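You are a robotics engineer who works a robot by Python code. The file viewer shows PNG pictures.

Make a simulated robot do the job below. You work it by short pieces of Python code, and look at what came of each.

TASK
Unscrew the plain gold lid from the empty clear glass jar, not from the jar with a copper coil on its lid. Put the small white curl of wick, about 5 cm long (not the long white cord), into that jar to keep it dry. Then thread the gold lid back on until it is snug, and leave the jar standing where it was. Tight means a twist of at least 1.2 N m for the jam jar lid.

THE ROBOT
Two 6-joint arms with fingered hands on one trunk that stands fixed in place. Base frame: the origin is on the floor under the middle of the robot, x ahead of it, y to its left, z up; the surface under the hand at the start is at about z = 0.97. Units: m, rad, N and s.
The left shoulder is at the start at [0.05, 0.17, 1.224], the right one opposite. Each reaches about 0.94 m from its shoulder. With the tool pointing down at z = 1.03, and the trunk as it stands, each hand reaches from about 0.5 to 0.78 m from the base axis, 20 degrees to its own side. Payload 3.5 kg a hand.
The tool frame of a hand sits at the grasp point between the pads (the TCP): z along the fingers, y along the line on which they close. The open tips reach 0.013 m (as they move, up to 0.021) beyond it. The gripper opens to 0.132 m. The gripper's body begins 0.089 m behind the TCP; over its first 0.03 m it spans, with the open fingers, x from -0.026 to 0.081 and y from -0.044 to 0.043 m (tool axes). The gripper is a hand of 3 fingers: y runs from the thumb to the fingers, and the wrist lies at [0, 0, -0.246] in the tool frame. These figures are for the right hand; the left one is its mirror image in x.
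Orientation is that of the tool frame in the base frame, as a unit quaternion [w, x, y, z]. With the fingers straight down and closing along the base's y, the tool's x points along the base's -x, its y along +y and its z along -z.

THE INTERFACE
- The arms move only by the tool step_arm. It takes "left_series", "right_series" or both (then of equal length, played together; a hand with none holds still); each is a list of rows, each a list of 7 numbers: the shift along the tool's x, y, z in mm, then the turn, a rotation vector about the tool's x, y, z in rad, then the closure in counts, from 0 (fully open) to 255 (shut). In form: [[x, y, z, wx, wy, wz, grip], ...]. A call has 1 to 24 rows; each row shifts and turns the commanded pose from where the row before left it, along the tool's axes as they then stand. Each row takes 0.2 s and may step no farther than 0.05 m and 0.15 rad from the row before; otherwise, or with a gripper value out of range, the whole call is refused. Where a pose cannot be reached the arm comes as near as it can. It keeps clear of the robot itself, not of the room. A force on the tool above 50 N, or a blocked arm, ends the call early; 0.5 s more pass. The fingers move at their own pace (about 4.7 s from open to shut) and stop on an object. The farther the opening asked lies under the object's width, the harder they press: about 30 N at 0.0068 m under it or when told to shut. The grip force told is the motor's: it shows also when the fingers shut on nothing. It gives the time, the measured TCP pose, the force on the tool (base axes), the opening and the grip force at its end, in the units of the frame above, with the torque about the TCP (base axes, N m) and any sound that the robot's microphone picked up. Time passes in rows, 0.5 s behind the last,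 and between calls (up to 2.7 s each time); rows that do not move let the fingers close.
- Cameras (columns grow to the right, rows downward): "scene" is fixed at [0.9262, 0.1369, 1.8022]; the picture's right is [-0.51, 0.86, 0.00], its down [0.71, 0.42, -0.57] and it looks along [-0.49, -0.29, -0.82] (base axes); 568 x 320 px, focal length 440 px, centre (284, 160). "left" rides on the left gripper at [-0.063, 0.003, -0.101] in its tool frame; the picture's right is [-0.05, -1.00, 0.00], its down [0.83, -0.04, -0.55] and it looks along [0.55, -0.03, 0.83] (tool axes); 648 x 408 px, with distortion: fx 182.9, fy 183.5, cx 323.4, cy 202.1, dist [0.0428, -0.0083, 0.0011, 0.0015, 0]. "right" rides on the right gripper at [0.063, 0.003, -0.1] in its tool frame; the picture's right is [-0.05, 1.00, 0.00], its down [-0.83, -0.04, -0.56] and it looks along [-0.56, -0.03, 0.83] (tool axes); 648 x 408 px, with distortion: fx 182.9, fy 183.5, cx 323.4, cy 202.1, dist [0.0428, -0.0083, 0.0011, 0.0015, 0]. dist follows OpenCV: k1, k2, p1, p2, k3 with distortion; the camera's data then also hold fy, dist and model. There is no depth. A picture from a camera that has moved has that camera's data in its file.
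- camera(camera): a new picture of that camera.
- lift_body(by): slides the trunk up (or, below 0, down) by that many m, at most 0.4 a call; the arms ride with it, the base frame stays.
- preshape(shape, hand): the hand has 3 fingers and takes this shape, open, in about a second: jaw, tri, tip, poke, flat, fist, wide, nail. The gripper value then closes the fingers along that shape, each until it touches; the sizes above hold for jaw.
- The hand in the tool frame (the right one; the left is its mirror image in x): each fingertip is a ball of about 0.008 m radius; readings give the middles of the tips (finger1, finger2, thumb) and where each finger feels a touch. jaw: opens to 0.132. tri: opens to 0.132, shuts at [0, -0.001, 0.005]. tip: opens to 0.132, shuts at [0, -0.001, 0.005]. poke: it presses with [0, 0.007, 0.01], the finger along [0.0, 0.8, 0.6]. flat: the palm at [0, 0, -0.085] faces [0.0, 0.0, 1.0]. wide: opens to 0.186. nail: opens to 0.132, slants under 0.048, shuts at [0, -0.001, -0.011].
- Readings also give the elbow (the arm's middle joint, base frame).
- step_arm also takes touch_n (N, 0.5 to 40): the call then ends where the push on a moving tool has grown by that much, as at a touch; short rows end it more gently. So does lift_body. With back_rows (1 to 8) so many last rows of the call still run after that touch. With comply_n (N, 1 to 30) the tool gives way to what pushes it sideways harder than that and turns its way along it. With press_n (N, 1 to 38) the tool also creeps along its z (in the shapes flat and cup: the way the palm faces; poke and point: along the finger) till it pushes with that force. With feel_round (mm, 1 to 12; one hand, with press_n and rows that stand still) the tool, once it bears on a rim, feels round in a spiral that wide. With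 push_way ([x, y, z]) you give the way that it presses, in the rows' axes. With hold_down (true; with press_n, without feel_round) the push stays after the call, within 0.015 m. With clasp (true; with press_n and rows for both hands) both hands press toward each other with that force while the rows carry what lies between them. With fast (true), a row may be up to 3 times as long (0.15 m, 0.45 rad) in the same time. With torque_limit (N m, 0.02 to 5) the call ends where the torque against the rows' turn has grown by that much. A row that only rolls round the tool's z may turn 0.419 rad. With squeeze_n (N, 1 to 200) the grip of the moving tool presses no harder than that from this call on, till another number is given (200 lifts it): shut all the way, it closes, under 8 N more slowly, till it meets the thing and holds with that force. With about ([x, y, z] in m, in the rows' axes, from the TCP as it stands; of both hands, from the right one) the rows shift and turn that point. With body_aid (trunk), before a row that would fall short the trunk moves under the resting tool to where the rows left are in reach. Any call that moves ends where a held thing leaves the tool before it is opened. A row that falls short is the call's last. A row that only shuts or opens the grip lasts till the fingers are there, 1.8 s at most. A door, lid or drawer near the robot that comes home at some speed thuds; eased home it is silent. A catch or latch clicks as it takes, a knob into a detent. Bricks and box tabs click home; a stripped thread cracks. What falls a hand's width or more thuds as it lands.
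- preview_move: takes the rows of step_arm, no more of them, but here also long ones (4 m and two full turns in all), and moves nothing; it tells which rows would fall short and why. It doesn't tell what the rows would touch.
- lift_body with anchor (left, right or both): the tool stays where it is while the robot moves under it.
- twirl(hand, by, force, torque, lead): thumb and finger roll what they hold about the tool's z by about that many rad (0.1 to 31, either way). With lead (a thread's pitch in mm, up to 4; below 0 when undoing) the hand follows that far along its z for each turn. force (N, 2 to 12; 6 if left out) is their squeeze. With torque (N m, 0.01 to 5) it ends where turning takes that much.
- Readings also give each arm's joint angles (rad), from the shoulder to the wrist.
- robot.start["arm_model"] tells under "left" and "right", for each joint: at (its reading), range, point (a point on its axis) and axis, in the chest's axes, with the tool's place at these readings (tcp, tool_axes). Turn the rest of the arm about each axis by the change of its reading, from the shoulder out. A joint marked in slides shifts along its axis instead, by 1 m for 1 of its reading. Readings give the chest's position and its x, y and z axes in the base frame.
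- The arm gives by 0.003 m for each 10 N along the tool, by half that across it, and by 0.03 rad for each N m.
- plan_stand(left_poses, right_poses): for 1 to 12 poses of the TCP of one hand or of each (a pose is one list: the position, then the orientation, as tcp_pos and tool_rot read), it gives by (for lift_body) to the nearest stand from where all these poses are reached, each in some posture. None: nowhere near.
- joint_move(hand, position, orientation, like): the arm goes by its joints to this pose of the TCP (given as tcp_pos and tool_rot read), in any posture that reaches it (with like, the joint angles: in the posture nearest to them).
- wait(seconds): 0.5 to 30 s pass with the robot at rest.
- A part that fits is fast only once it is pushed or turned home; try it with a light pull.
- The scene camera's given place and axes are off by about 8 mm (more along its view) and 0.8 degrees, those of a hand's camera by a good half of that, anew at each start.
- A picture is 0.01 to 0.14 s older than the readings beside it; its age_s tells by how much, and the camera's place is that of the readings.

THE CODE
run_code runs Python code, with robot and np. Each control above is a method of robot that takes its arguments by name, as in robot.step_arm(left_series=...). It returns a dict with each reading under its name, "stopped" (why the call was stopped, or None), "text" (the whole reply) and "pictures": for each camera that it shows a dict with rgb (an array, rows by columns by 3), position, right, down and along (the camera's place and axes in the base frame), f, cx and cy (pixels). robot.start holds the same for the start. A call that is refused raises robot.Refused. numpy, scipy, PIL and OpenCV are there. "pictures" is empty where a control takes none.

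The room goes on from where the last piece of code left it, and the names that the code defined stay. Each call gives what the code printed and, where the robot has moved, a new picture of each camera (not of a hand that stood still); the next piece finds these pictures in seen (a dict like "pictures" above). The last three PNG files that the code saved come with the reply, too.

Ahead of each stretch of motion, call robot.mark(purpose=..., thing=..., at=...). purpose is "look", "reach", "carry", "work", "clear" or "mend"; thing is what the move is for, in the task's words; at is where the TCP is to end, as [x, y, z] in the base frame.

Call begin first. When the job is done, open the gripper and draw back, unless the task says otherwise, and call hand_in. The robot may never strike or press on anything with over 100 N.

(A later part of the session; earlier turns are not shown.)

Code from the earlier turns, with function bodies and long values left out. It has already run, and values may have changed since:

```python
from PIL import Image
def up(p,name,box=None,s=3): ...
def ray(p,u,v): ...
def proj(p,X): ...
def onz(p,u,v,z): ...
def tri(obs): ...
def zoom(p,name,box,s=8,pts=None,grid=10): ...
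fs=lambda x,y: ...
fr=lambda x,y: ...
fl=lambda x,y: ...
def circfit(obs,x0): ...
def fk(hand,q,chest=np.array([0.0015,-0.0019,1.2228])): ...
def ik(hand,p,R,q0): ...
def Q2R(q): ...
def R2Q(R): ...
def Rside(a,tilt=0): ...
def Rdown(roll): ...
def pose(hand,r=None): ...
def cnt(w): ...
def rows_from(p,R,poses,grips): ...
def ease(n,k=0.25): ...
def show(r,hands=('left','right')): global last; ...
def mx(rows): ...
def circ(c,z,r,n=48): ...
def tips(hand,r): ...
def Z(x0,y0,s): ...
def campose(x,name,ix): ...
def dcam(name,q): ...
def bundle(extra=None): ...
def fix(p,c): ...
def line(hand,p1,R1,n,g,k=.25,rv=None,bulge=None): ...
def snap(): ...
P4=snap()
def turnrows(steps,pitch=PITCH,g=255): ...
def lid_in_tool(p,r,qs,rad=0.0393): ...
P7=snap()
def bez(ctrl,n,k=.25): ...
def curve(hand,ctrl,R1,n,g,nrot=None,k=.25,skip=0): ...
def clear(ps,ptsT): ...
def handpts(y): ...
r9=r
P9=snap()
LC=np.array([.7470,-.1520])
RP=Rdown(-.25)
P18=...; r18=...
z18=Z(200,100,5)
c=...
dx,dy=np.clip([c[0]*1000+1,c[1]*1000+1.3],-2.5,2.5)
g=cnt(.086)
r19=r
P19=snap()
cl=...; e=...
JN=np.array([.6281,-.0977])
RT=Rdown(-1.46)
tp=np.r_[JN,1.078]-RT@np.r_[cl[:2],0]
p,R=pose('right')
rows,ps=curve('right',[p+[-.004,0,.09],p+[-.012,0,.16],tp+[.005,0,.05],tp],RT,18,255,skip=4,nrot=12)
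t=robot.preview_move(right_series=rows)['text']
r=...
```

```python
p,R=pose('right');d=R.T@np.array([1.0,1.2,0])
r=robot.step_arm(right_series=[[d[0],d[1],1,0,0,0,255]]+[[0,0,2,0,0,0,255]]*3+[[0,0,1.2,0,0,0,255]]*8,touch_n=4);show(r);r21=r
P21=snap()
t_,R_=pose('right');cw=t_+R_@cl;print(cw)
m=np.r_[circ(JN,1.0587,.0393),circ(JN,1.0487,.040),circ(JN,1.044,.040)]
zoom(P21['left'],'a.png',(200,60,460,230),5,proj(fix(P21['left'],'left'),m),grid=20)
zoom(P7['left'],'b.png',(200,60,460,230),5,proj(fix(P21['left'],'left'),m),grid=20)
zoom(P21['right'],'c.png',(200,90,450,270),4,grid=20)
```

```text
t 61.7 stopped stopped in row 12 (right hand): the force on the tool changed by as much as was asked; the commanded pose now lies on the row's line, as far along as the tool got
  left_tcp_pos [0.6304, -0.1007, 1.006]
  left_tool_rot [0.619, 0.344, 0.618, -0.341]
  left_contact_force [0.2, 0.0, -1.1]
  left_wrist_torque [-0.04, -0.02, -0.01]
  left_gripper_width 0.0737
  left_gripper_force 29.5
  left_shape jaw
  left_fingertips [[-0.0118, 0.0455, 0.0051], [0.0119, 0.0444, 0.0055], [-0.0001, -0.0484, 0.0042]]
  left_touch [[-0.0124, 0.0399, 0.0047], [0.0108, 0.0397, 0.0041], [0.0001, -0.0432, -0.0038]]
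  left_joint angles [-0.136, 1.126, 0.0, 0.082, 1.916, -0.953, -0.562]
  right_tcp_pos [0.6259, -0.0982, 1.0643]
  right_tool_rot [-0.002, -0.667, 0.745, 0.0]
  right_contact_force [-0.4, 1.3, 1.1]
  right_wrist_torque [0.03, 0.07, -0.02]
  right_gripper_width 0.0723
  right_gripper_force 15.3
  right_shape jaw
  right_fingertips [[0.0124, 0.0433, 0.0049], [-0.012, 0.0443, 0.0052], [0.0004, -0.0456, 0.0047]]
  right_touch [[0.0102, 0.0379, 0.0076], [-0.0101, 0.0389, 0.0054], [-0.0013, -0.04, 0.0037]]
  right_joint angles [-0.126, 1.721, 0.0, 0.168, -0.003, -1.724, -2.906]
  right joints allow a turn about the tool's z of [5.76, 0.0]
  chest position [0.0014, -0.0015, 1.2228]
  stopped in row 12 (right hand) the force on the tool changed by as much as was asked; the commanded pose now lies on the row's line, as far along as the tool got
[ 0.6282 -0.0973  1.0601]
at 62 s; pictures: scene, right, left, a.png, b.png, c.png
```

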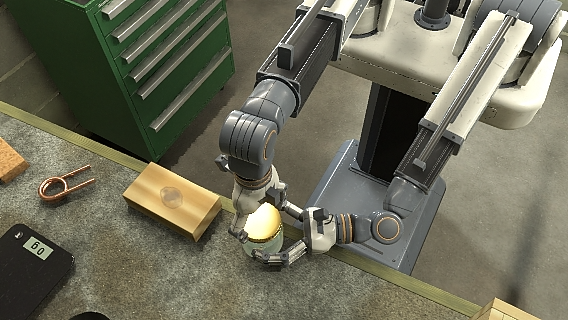

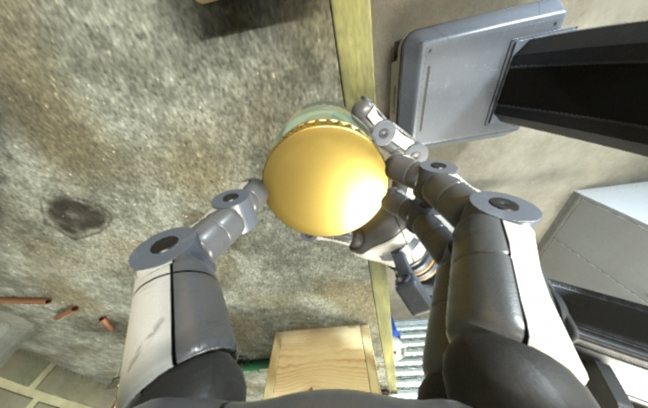

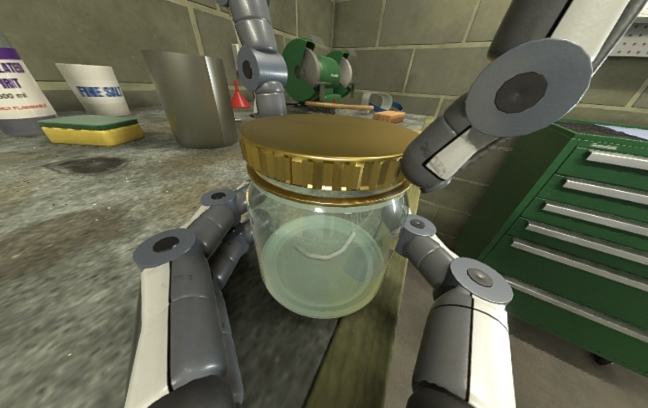

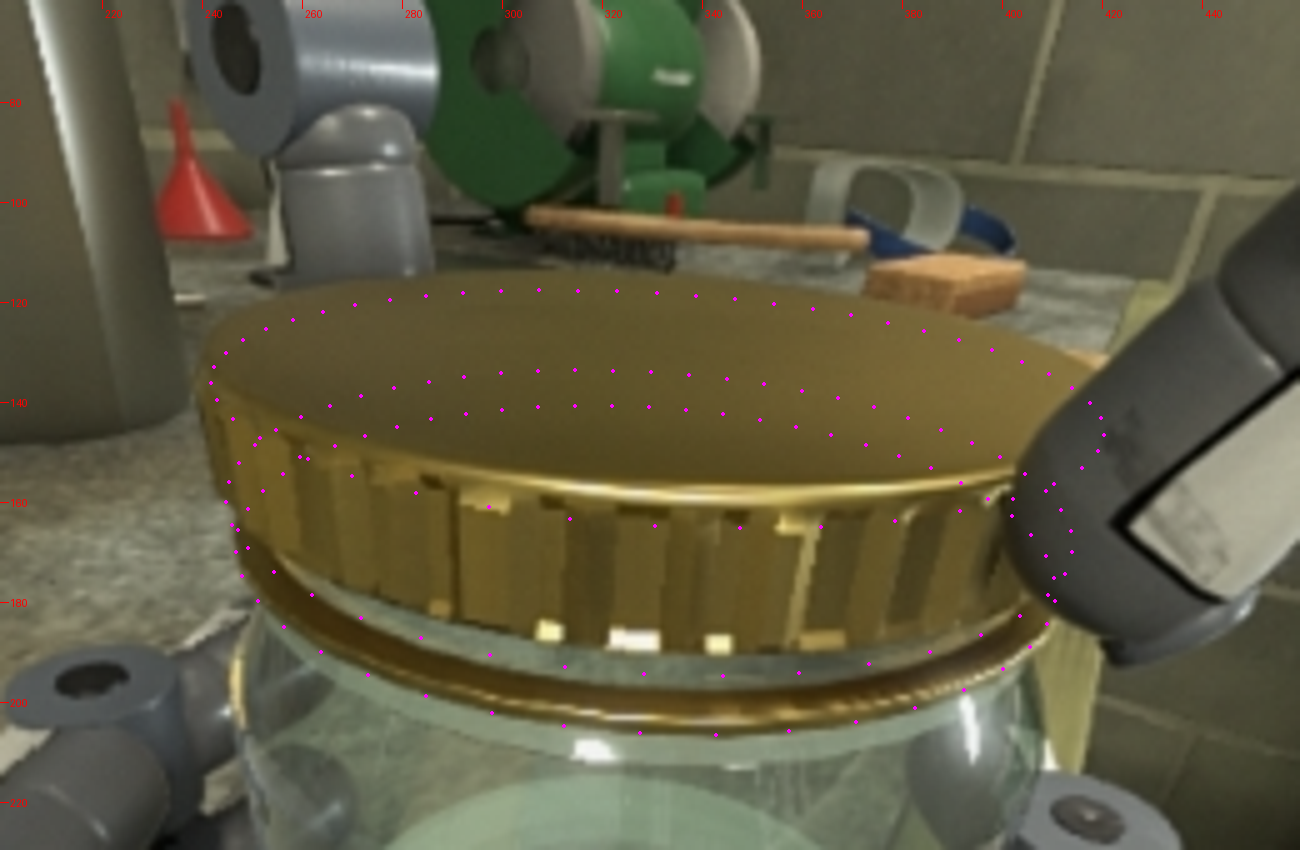

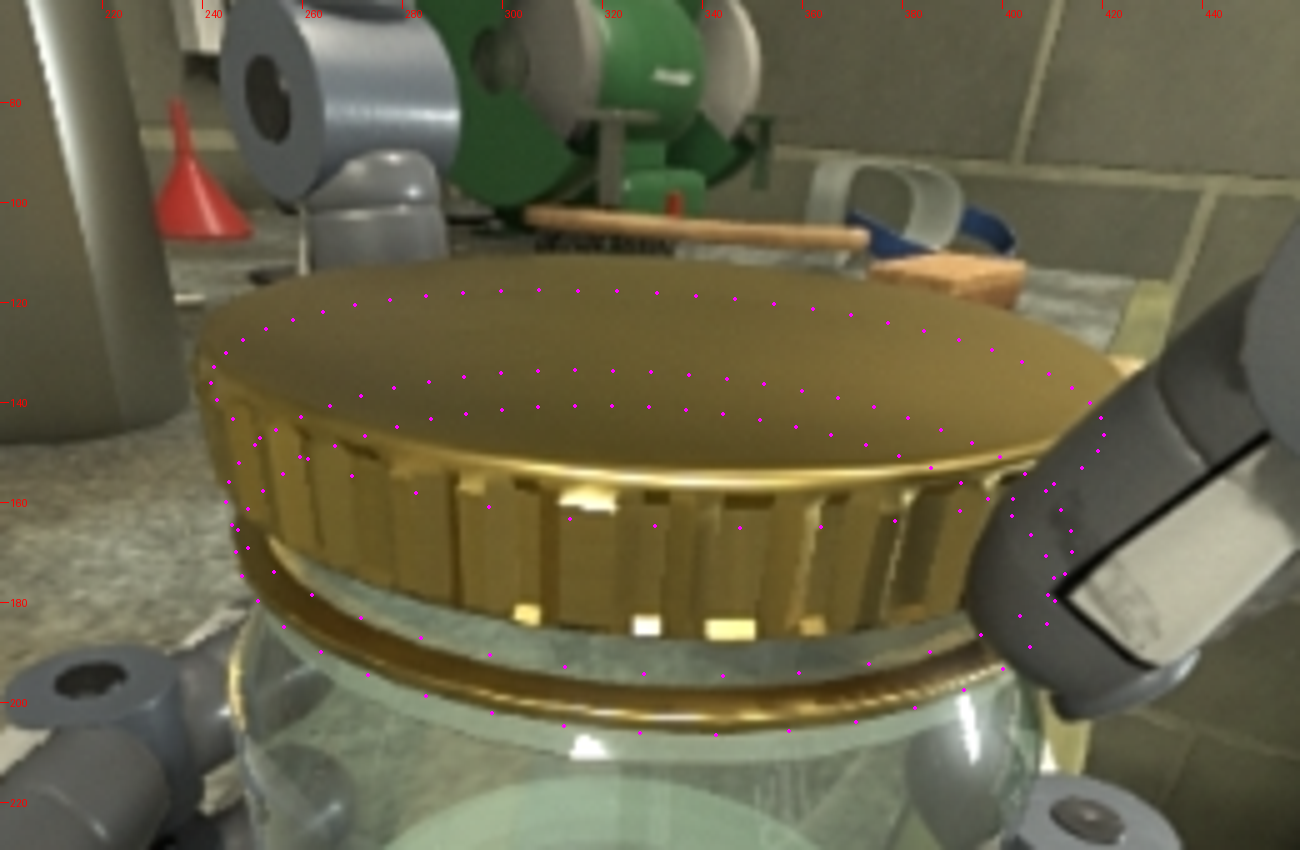

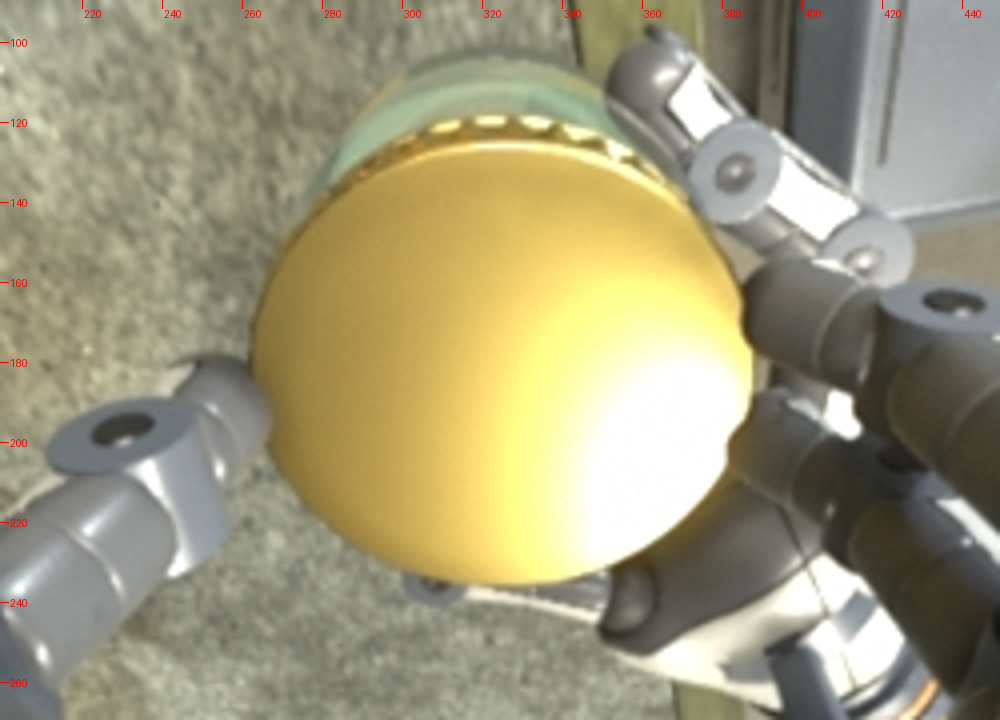

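```python
robot.mark(purpose='work',thing='gold lid (screw on)',at=[.628,-.098,1.062])
ab=[-.001,-.0018,0]
r=robot.step_arm(right_series=turnrows([.06,.12,.18]+[.24]*11+[.2],pitch=0),about=ab,press_n=5,squeeze_n=200,torque_limit=0.6);show(r);r22=r
P22=snap()
zoom(P22['left'],'a.png',(200,60,460,230),5,proj(fix(P22['left'],'left'),m),grid=20)
zoom(P22['right'],'c.png',(200,90,450,270),4,grid=20)
```

```text
t 64.2 stopped stopped in row 11 (right hand): the torque grew by the amount asked; the commanded pose is now the measured one
  left_tcp_pos [0.6307, -0.1012, 1.0072]
  left_tool_rot [0.618, 0.346, 0.616, -0.344]
  left_contact_force [-3.0, -2.1, 1.0]
  left_wrist_torque [0.07, -0.21, 0.4]
  left_gripper_width 0.0712
  left_gripper_force 30.0
  left_shape jaw
  left_fingertips [[-0.0119, 0.0427, 0.0034], [0.0121, 0.0432, 0.0044], [0.0004, -0.0455, 0.0041]]
  left_touch [[-0.0115, 0.0377, 0.0031], [0.0107, 0.0386, 0.0023], [0.0001, -0.043, -0.0101]]
  left_joint angles [-0.134, 1.126, 0.0, 0.084, 1.911, -0.963, -0.557]
  right_tcp_pos [0.6286, -0.0938, 1.0627]
  right_tool_rot [0.0, 0.145, 0.989, 0.002]
  right_contact_force [4.7, 1.4, 1.2]
  right_wrist_torque [0.09, -0.04, -0.37]
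  right_gripper_width 0.0691
  right_gripper_force 30.2
  right_shape jaw
  right_fingertips [[0.0126, 0.0441, 0.0048], [-0.0123, 0.042, 0.0052], [0.0, -0.0444, 0.0028]]
  right_touch [[0.0108, 0.0403, 0.0052], [-0.0091, 0.0367, 0.0048], [0.0004, -0.0383, 0.003]]
  right_joint angles [-0.127, 1.719, 0.0, 0.168, 0.005, -1.716, -1.152]
  right joints allow a turn about the tool's z of [4.014, -1.745]
  chest position [0.0015, -0.0017, 1.2228]
  stopped in row 11 (right hand) the torque grew by the amount asked; the commanded pose is now the measured one
at 64 s; pictures: scene, right, left, a.png, c.png
```

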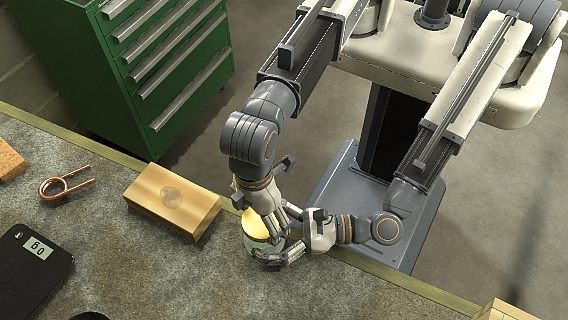

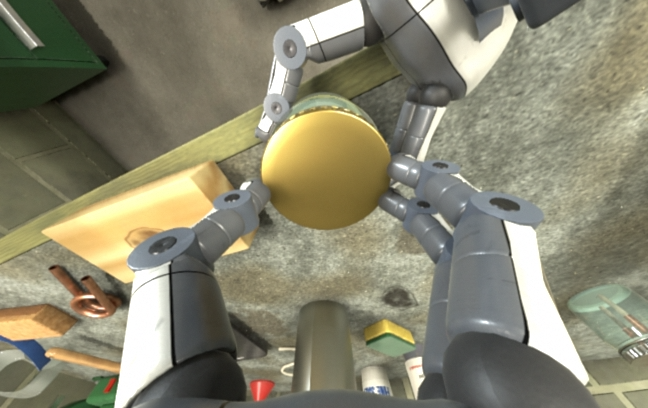

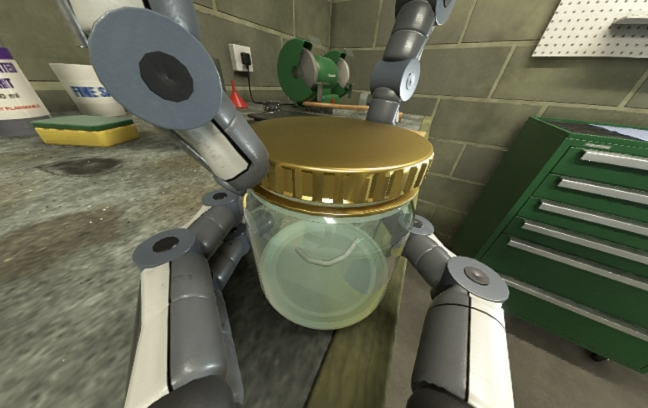

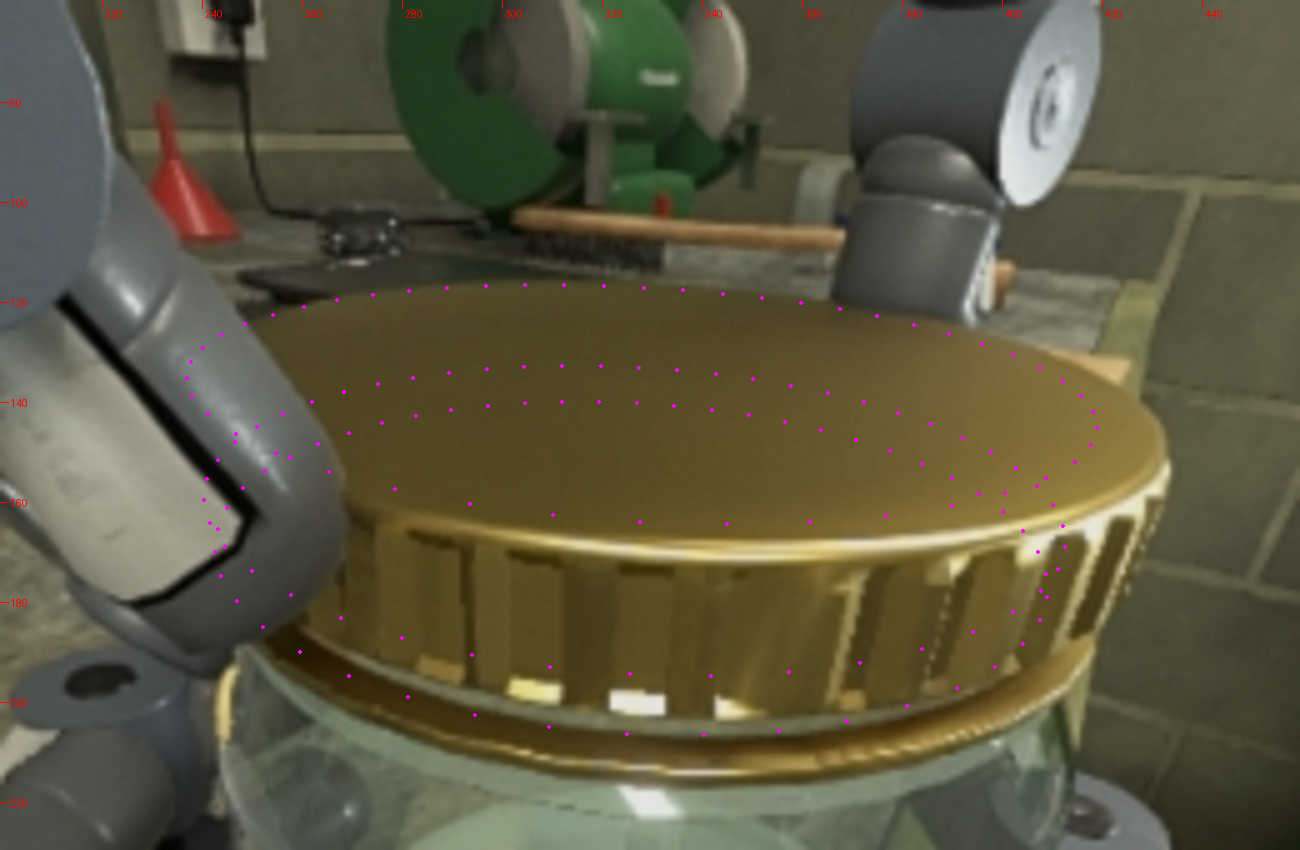

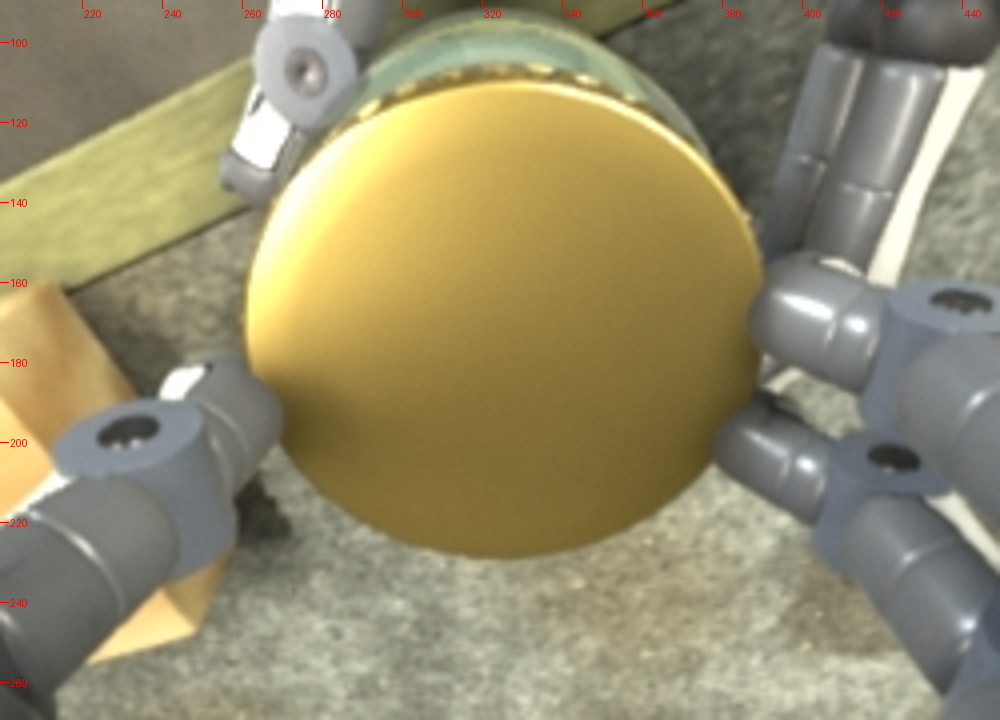

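```python
z22=Z(200,90,4)
print(lid_in_tool(P22['right'],r22,[z22(*q) for q in[(510,81),(247,315),(762,262),(505,559),(315,162),(690,152),(330,497),(680,495)]]))
zoom(P22['left'],'a.png',(215,100,455,340),5,grid=20)
zoom(P4['left'],'b.png',(215,100,455,340),5,grid=20)
zoom(P21['left'],'c.png',(215,100,455,340),5,grid=20)
print(r22['text'])
```

```text
(array([ 0.004 , -0.0022,  0.0033]), np.float64(0.00016311322572922955))
time: 64.2
left_tcp_pos: [0.6307, -0.1012, 1.0072]
left_tool_rot: [0.618, 0.346, 0.616, -0.344]
left_contact_force: [-3.0, -2.1, 1.0]
left_wrist_torque: [0.07, -0.21, 0.4]
left_gripper_width: 0.0712
left_gripper_force: 30.0
left_shape: jaw
left_fingertips: [[-0.0119, 0.0427, 0.0034], [0.0121, 0.0432, 0.0044], [0.0004, -0.0455, 0.0041]]
left_touch: [[-0.0115, 0.0377, 0.0031], [0.0107, 0.0386, 0.0023], [0.0001, -0.043, -0.0101]]
left_joint angles: [-0.134, 1.126, 0.0, 0.084, 1.911, -0.963, -0.557]
left_elbow: [0.4089, 0.1188, 1.0499]
right_tcp_pos: [0.6286, -0.0938, 1.0627]
right_tool_rot: [0.0, 0.145, 0.989, 0.002]
right_contact_force: [4.7, 1.4, 1.2]
right_wrist_torque: [0.09, -0.04, -0.37]
right_gripper_width: 0.0691
right_gripper_force: 30.2
right_shape: jaw
right_fingertips: [[0.0126, 0.0441, 0.0048], [-0.0123, 0.042, 0.0052], [0.0, -0.0444, 0.0028]]
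right_touch: [[0.0108, 0.0403, 0.0052], [-0.0091, 0.0367, 0.0048], [0.0004, -0.0383, 0.003]]
right_joint angles: [-0.127, 1.719, 0.0, 0.168, 0.005, -1.716, -1.152]
right_elbow: [0.529, -0.1065, 1.2969]
right joints allow a turn about the tool's z of: [4.014, -1.745]
trunk travel left (down, up): [-0.709, 0.001]
chest position: [0.0015, -0.0017, 1.2228]
chest axes: [[1.0, 0.0, -0.001], [0.0, 1.0, 0.0001], [0.001, -0.0001, 1.0]]
stopped in row 11 (right hand): the torque grew by the amount asked; the commanded pose is now the measured one
at 64 s; pictures: a.png, b.png, c.png
```

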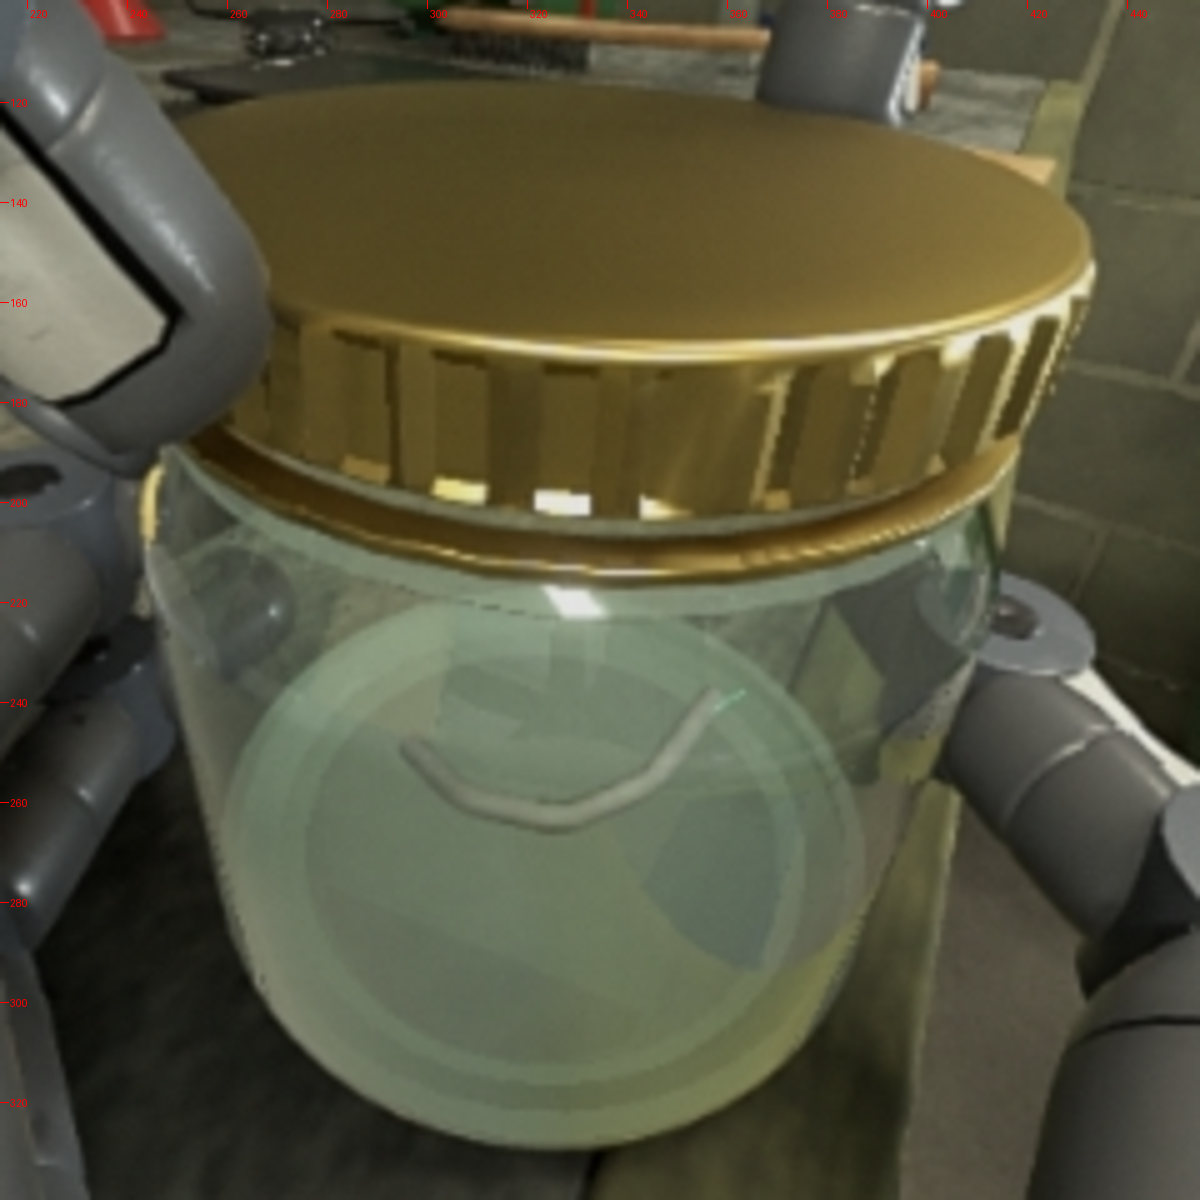

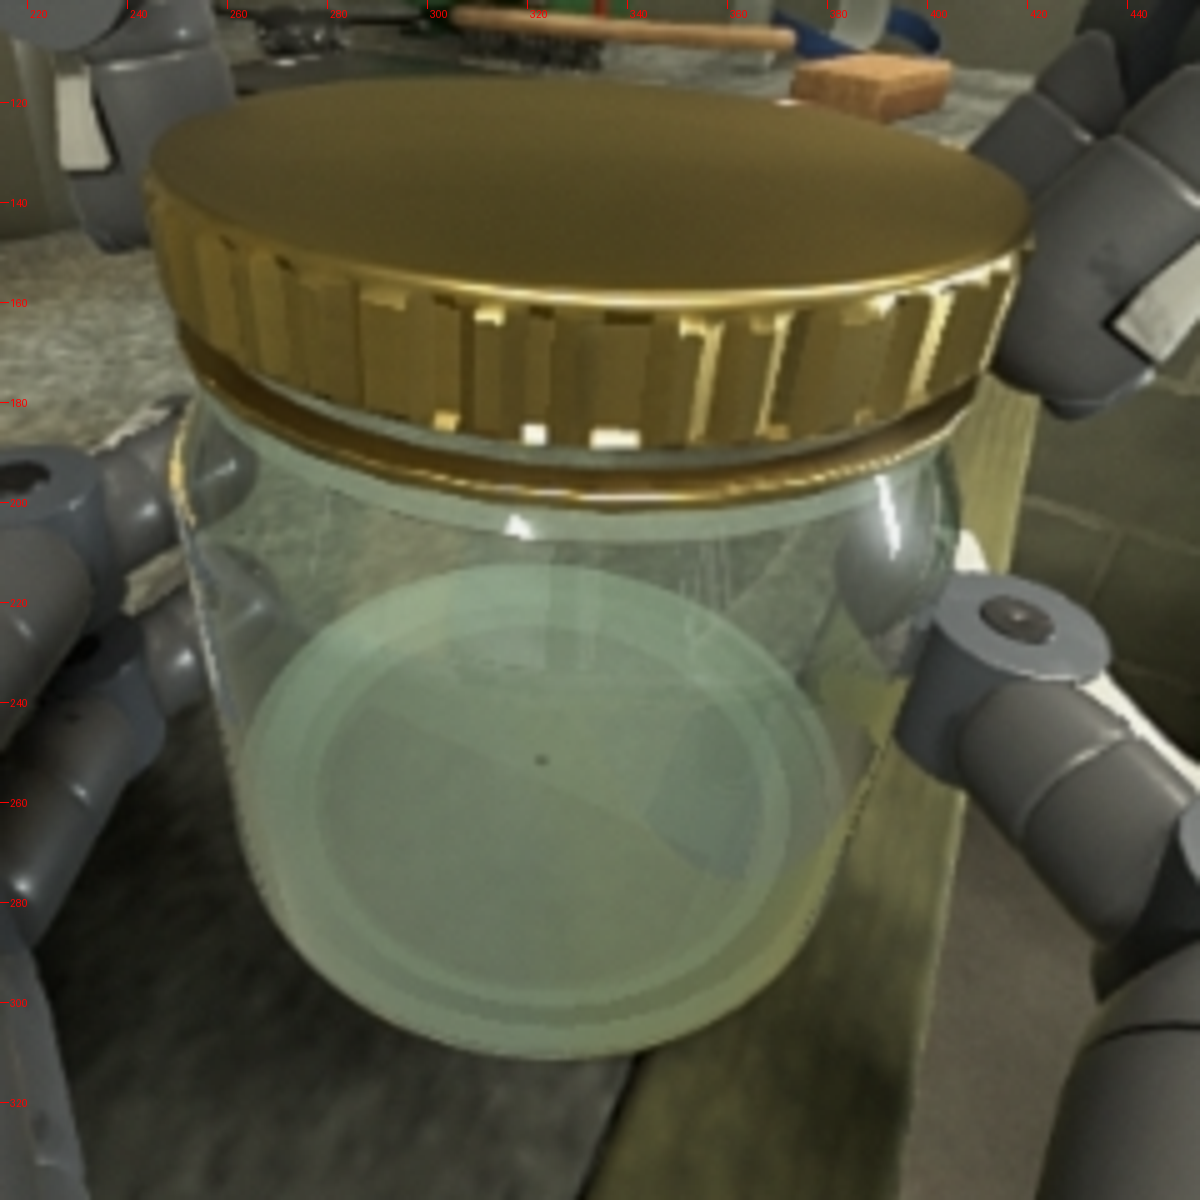

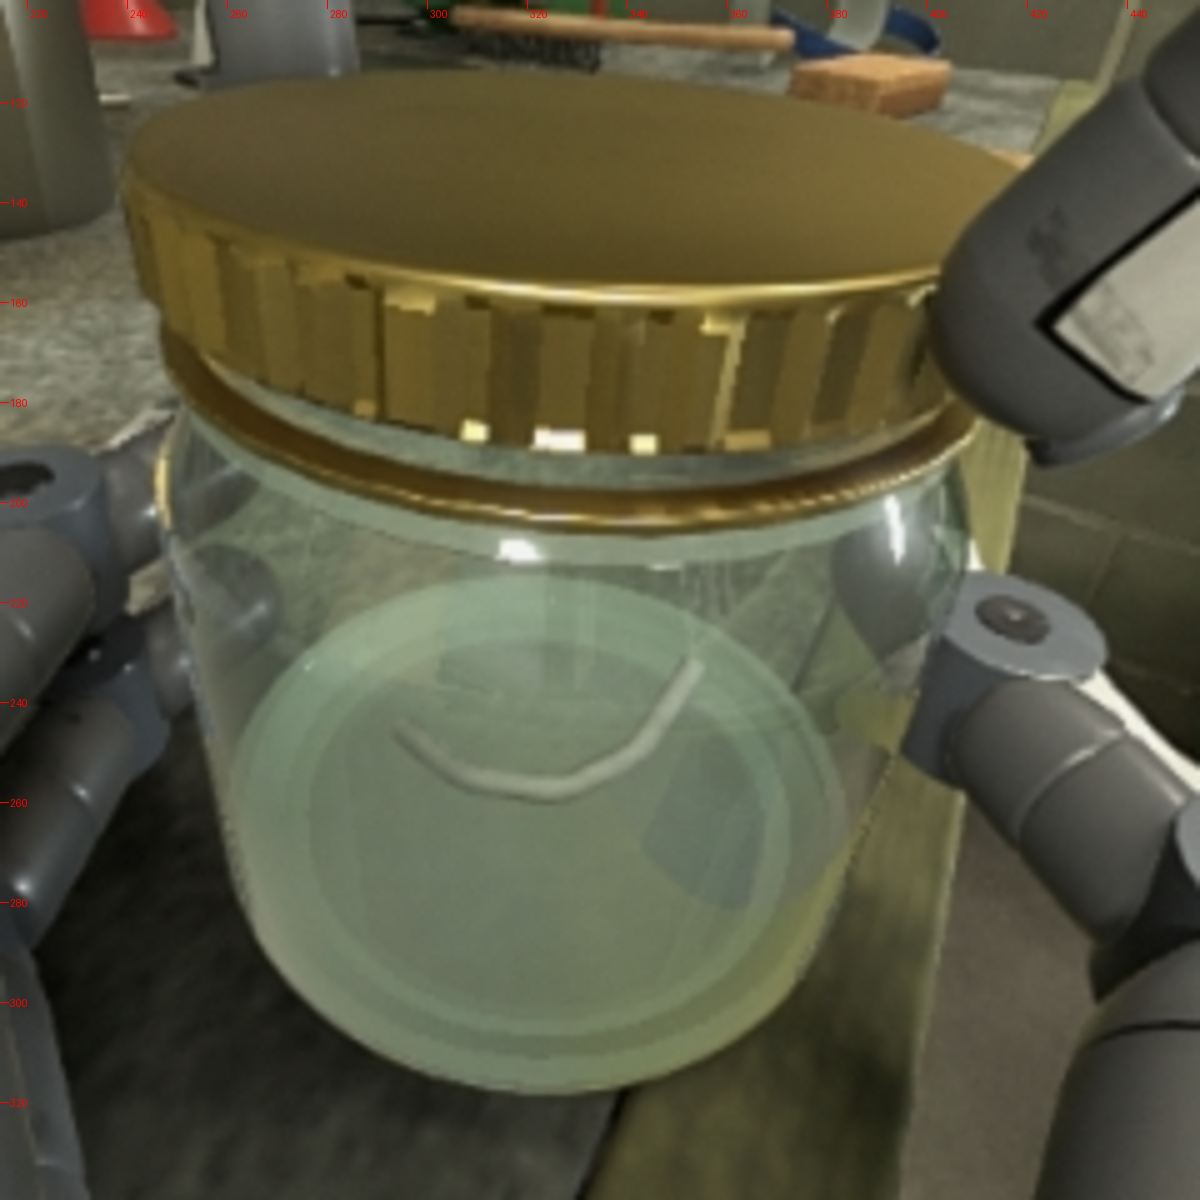

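```python
ab=[.004,-.002,0]
r=robot.step_arm(right_series=turnrows([.035]*3+[.02]*5,pitch=0),about=ab,press_n=4,torque_limit=2.1);show(r);r23=r
P23=snap()
zoom(P23['left'],'a.png',(215,100,455,340),4,grid=20)
zoom(P23['right'],'c.png',(200,90,450,270),4,grid=20)
```

```text
t 66.5 stopped None
  left_tcp_pos [0.6296, -0.1002, 1.0061]
  left_tool_rot [0.611, 0.356, 0.611, -0.356]
  left_contact_force [-3.5, 0.3, 0.1]
  left_wrist_torque [0.03, -0.02, -0.89]
  left_gripper_width 0.0716
  left_gripper_force 29.7
  left_shape jaw
  left_fingertips [[-0.0119, 0.0427, 0.0034], [0.0115, 0.042, 0.0048], [0.0004, -0.0455, 0.0041]]
  left_touch [[-0.0116, 0.039, 0.0037], [0.0108, 0.0374, 0.0029], [-0.0001, -0.0418, -0.0053]]
  left_joint angles [-0.124, 1.131, 0.0, 0.089, 1.88, -0.998, -0.532]
  right_tcp_pos [0.6282, -0.0944, 1.0632]
  right_tool_rot [-0.003, 0.225, 0.974, 0.002]
  right_contact_force [-0.1, 0.6, 4.6]
  right_wrist_torque [0.15, -0.06, 0.96]
  right_gripper_width 0.069
  right_gripper_force 29.7
  right_shape jaw
  right_fingertips [[0.0126, 0.0441, 0.0048], [-0.0123, 0.042, 0.0052], [0.0, -0.0444, 0.0028]]
  right_touch [[0.0098, 0.0406, 0.0047], [-0.0093, 0.0363, 0.0067], [0.0017, -0.0396, 0.0033]]
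  right_joint angles [-0.127, 1.717, 0.0, 0.169, 0.005, -1.723, -0.988]
  right joints allow a turn about the tool's z of [3.84, -1.92]
  chest position [0.001, -0.0015, 1.2228]
at 66 s; pictures: scene, right, left, a.png, c.png
```

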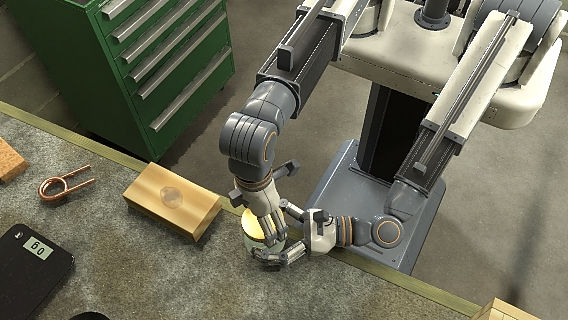

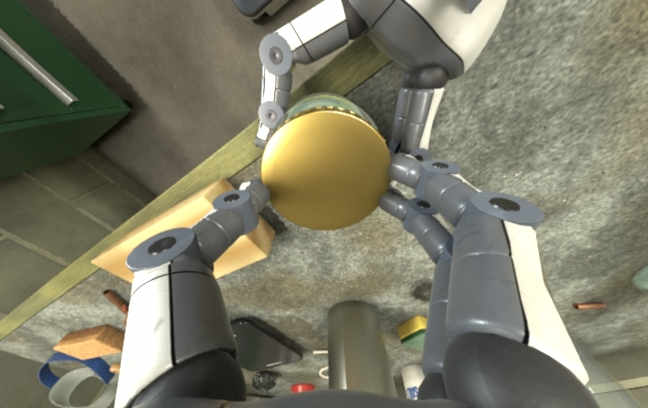

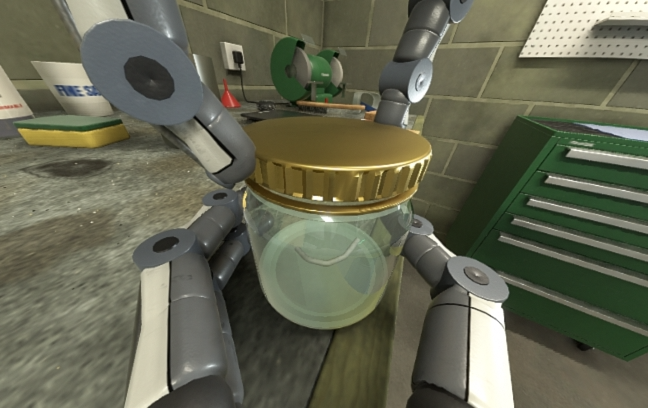

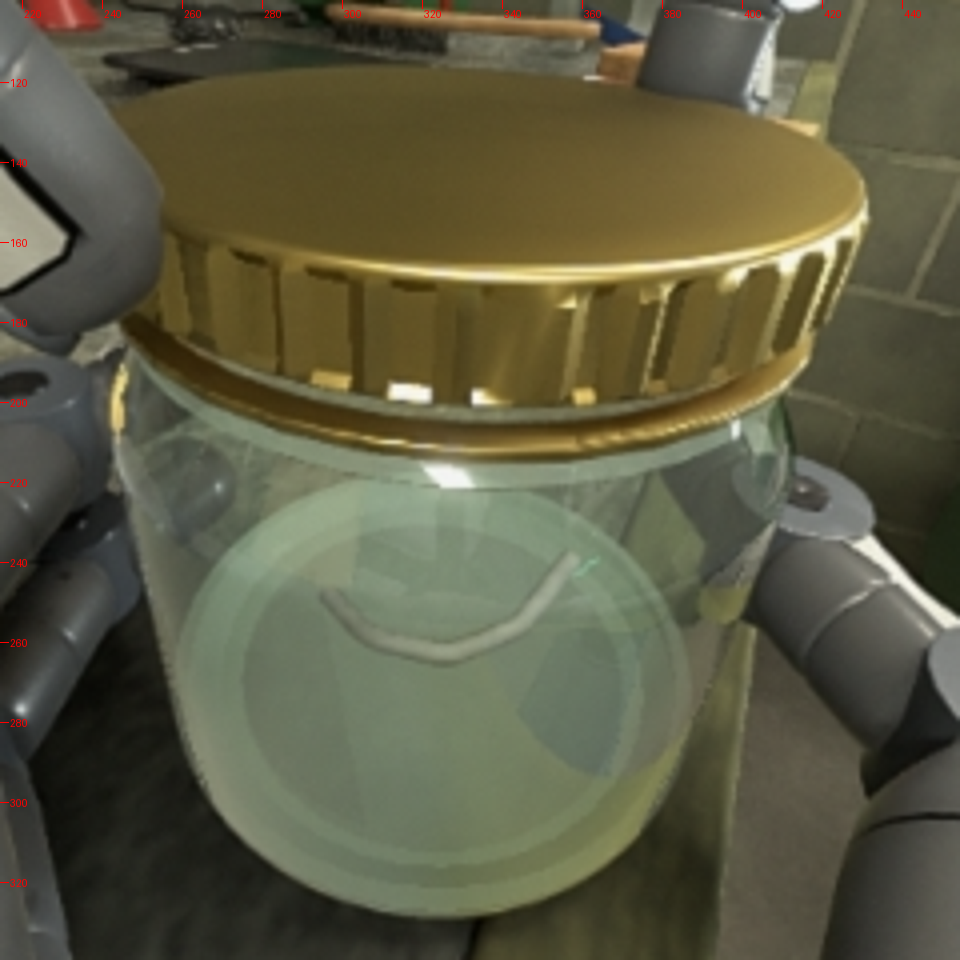

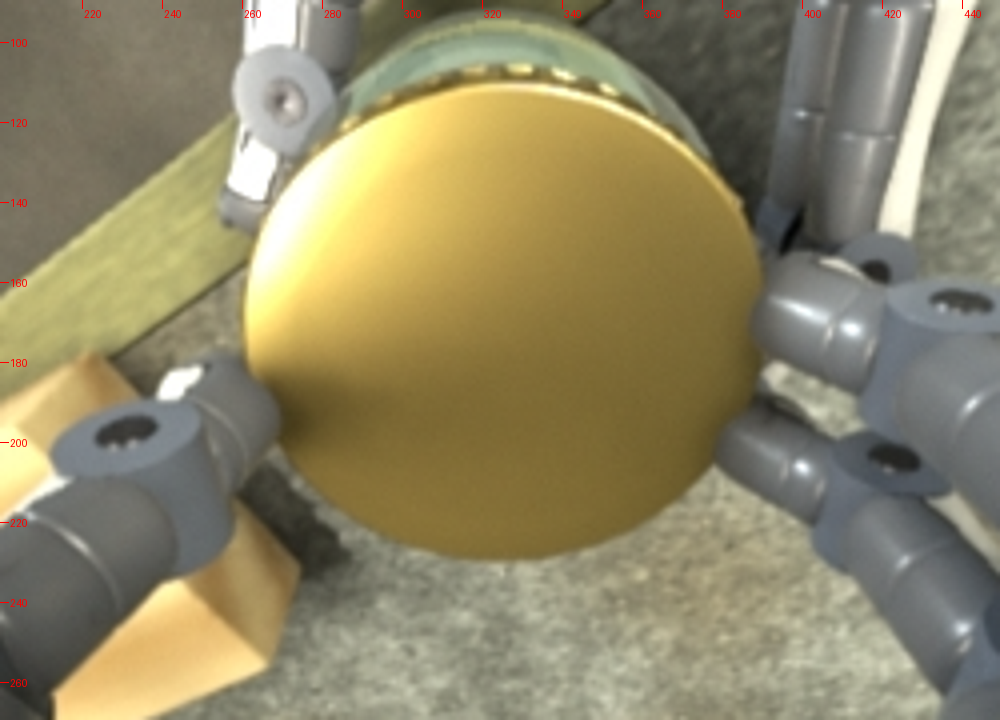

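```python
r=robot.step_arm(right_series=turnrows([.02]*4,pitch=0),about=ab,press_n=4,torque_limit=1.0);show(r);r24=r
P24=snap()
zoom(P24['left'],'a.png',(215,100,455,340),4,grid=20)
zoom(P24['right'],'c.png',(200,90,450,270),4,grid=20)
```

```text
t 67.6 stopped None
  left_tcp_pos [0.6301, -0.1006, 1.006]
  left_tool_rot [0.611, 0.356, 0.612, -0.354]
  left_contact_force [-1.3, -0.2, -0.5]
  left_wrist_torque [0.03, -0.07, -0.95]
  left_gripper_width 0.0716
  left_gripper_force 29.7
  left_shape jaw
  left_fingertips [[-0.0119, 0.0427, 0.0034], [0.0115, 0.042, 0.0048], [0.0004, -0.0455, 0.0041]]
  left_touch [[-0.0117, 0.0394, 0.0032], [0.0118, 0.0377, 0.0033], [0.0002, -0.0406, -0.0041]]
  left_joint angles [-0.126, 1.131, 0.0, 0.089, 1.878, -0.997, -0.532]
  right_tcp_pos [0.6271, -0.0943, 1.0621]
  right_tool_rot [-0.003, 0.264, 0.965, 0.002]
  right_contact_force [-0.4, 1.2, 6.1]
  right_wrist_torque [0.09, -0.07, 1.03]
  right_gripper_width 0.0686
  right_gripper_force 30.3
  right_shape jaw
  right_fingertips [[0.0126, 0.0441, 0.0048], [-0.0123, 0.042, 0.0052], [0.0, -0.0444, 0.0028]]
  right_touch [[0.0104, 0.0394, 0.0046], [-0.0099, 0.0369, 0.0056], [0.0005, -0.0391, 0.0039]]
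  right_joint angles [-0.127, 1.717, 0.0, 0.169, 0.005, -1.721, -0.909]
  right joints allow a turn about the tool's z of [3.84, -2.094]
  chest position [-0.0001, 0.0013, 1.2229]
at 68 s; pictures: scene, right, left, a.png, c.png
```

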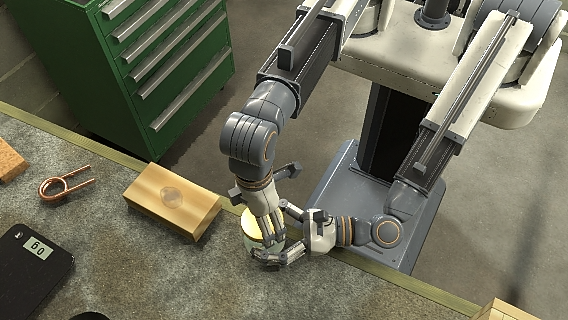

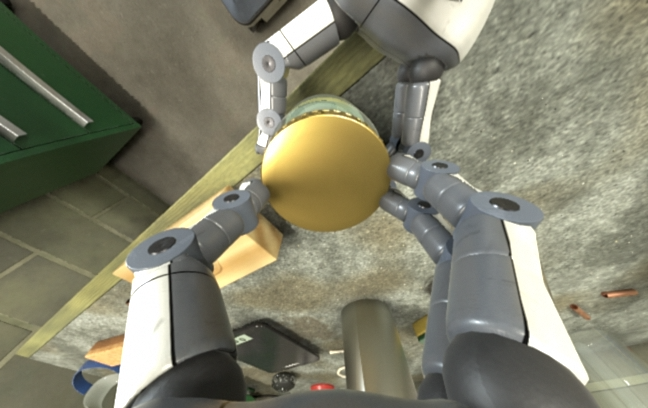

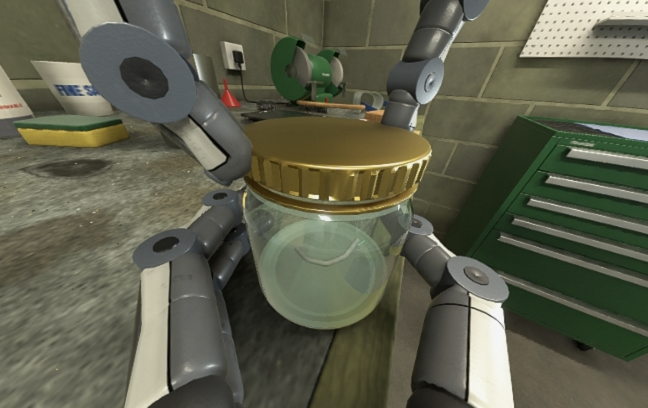

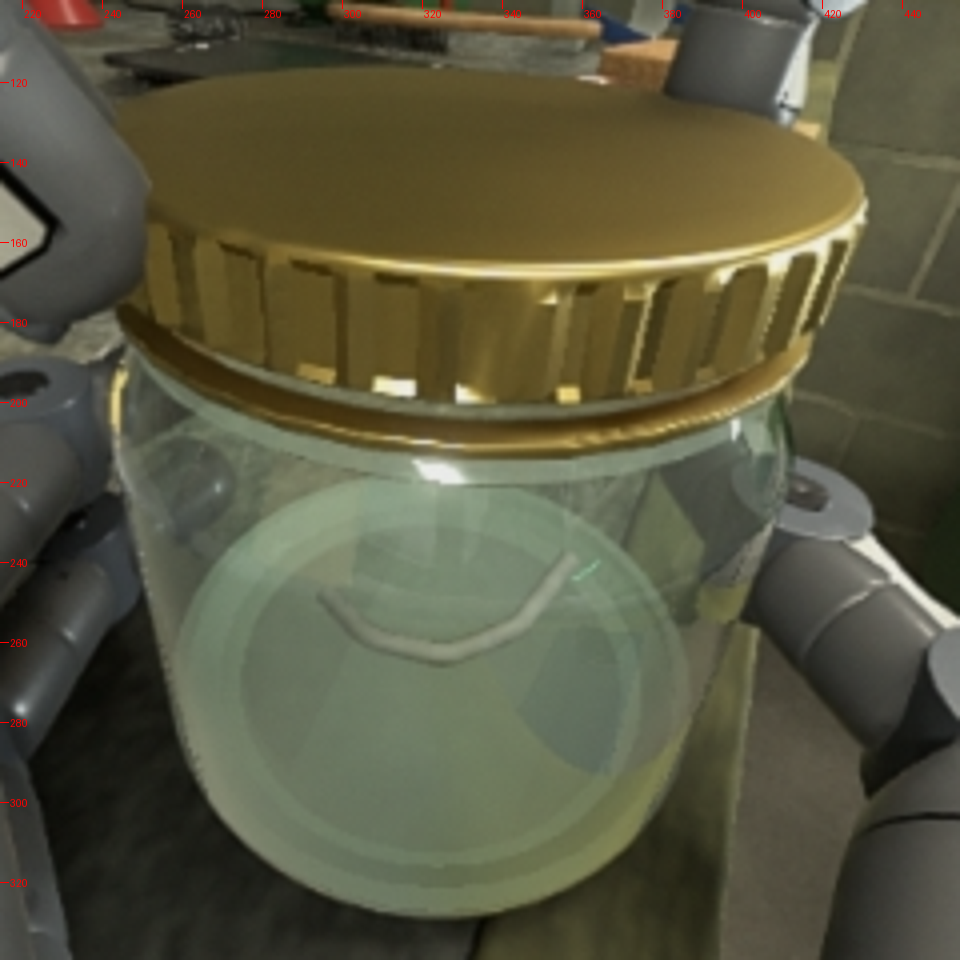

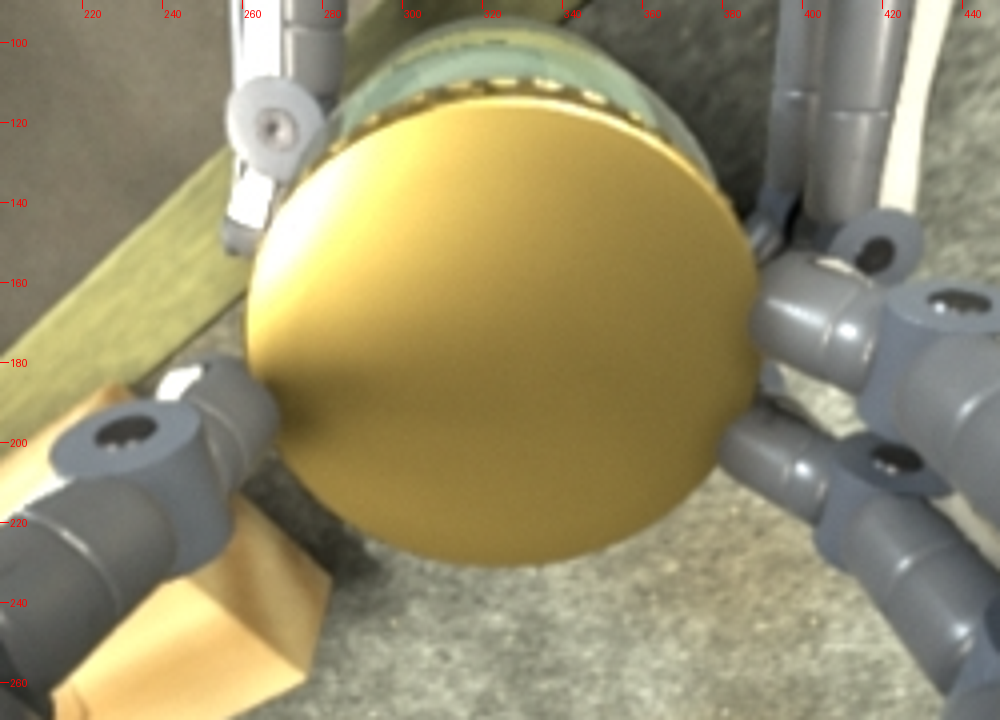

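```python
print(r24['chest axes'],r23['chest axes'])
c=robot.camera(camera='right');print(c['text'])
if 'right_wrist_torque' not in c:
    r=robot.wait(seconds=.5);show(r);print(r['chest axes'])
P25=snap()
print(lid_in_tool(P24['right'],r24,[z22(*q) for q in[(510,96),(247,320),(758,262),(505,567),(315,174),(690,168),(330,505),(680,503)]]))
ims=[Image.fromarray(P['left']['rgb']).crop((240,150,440,220)).resize((1200,420),Image.BICUBIC) for P in(P23,P24,P25)]
Image.fromarray(np.vstack([np.array(i) for i in ims])).save('a.png')
ims=[Image.fromarray(P['right']['rgb']).crop((270,95,390,135)).resize((1200,400),Image.BICUBIC) for P in(P22,P23,P24,P25)]
Image.fromarray(np.vstack([np.array(i) for i in ims])).save('b.png')
```

```text
[[1.0, 0.0, -0.0005], [0.0, 1.0, -0.0001], [0.0005, 0.0001, 1.0]] [[1.0, 0.0, -0.0006], [0.0, 1.0, -0.0001], [0.0006, 0.0001, 1.0]]
taken
t 68.1 stopped None
  left_tcp_pos [0.6301, -0.1005, 1.006]
  left_tool_rot [0.611, 0.356, 0.612, -0.354]
  left_contact_force [-2.8, -1.2, 0.0]
  left_mean force [-1.33, -1.64, 0.18]
  left_wrist_torque [0.04, -0.08, -0.93]
  left_gripper_width 0.0716
  left_gripper_force 30.0
  left_shape jaw
  left_fingertips [[-0.0119, 0.0427, 0.0034], [0.0115, 0.042, 0.0048], [0.0004, -0.0455, 0.0041]]
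  left_touch [[-0.0125, 0.0396, 0.0029], [0.011, 0.0371, 0.0037], [-0.0008, -0.0405, -0.0043]]
  left_joint angles [-0.126, 1.131, 0.0, 0.089, 1.878, -0.997, -0.532]
  right_tcp_pos [0.627, -0.0943, 1.0621]
  right_tool_rot [-0.003, 0.264, 0.965, 0.002]
  right_contact_force [1.1, 0.8, 5.5]
  right_mean force [0.3, 1.09, 5.41]
  right_wrist_torque [0.11, -0.05, 0.99]
  right_gripper_width 0.0688
  right_gripper_force 30.3
  right_shape jaw
  right_fingertips [[0.0126, 0.0441, 0.0048], [-0.0123, 0.042, 0.0052], [0.0, -0.0444, 0.0028]]
  right_touch [[0.0104, 0.0391, 0.0052], [-0.0102, 0.037, 0.0065], [0.0005, -0.039, 0.0039]]
  right_joint angles [-0.127, 1.717, 0.0, 0.169, 0.005, -1.721, -0.909]
  chest position [-0.0002, 0.0012, 1.2228]
[[1.0, 0.0, -0.0005], [0.0, 1.0, 0.0], [0.0005, 0.0, 1.0]]
(array([ 0.0029, -0.0017,  0.0024]), np.float64(0.00020927916039980378))
at 68 s; pictures: scene, left, a.png, b.png
```

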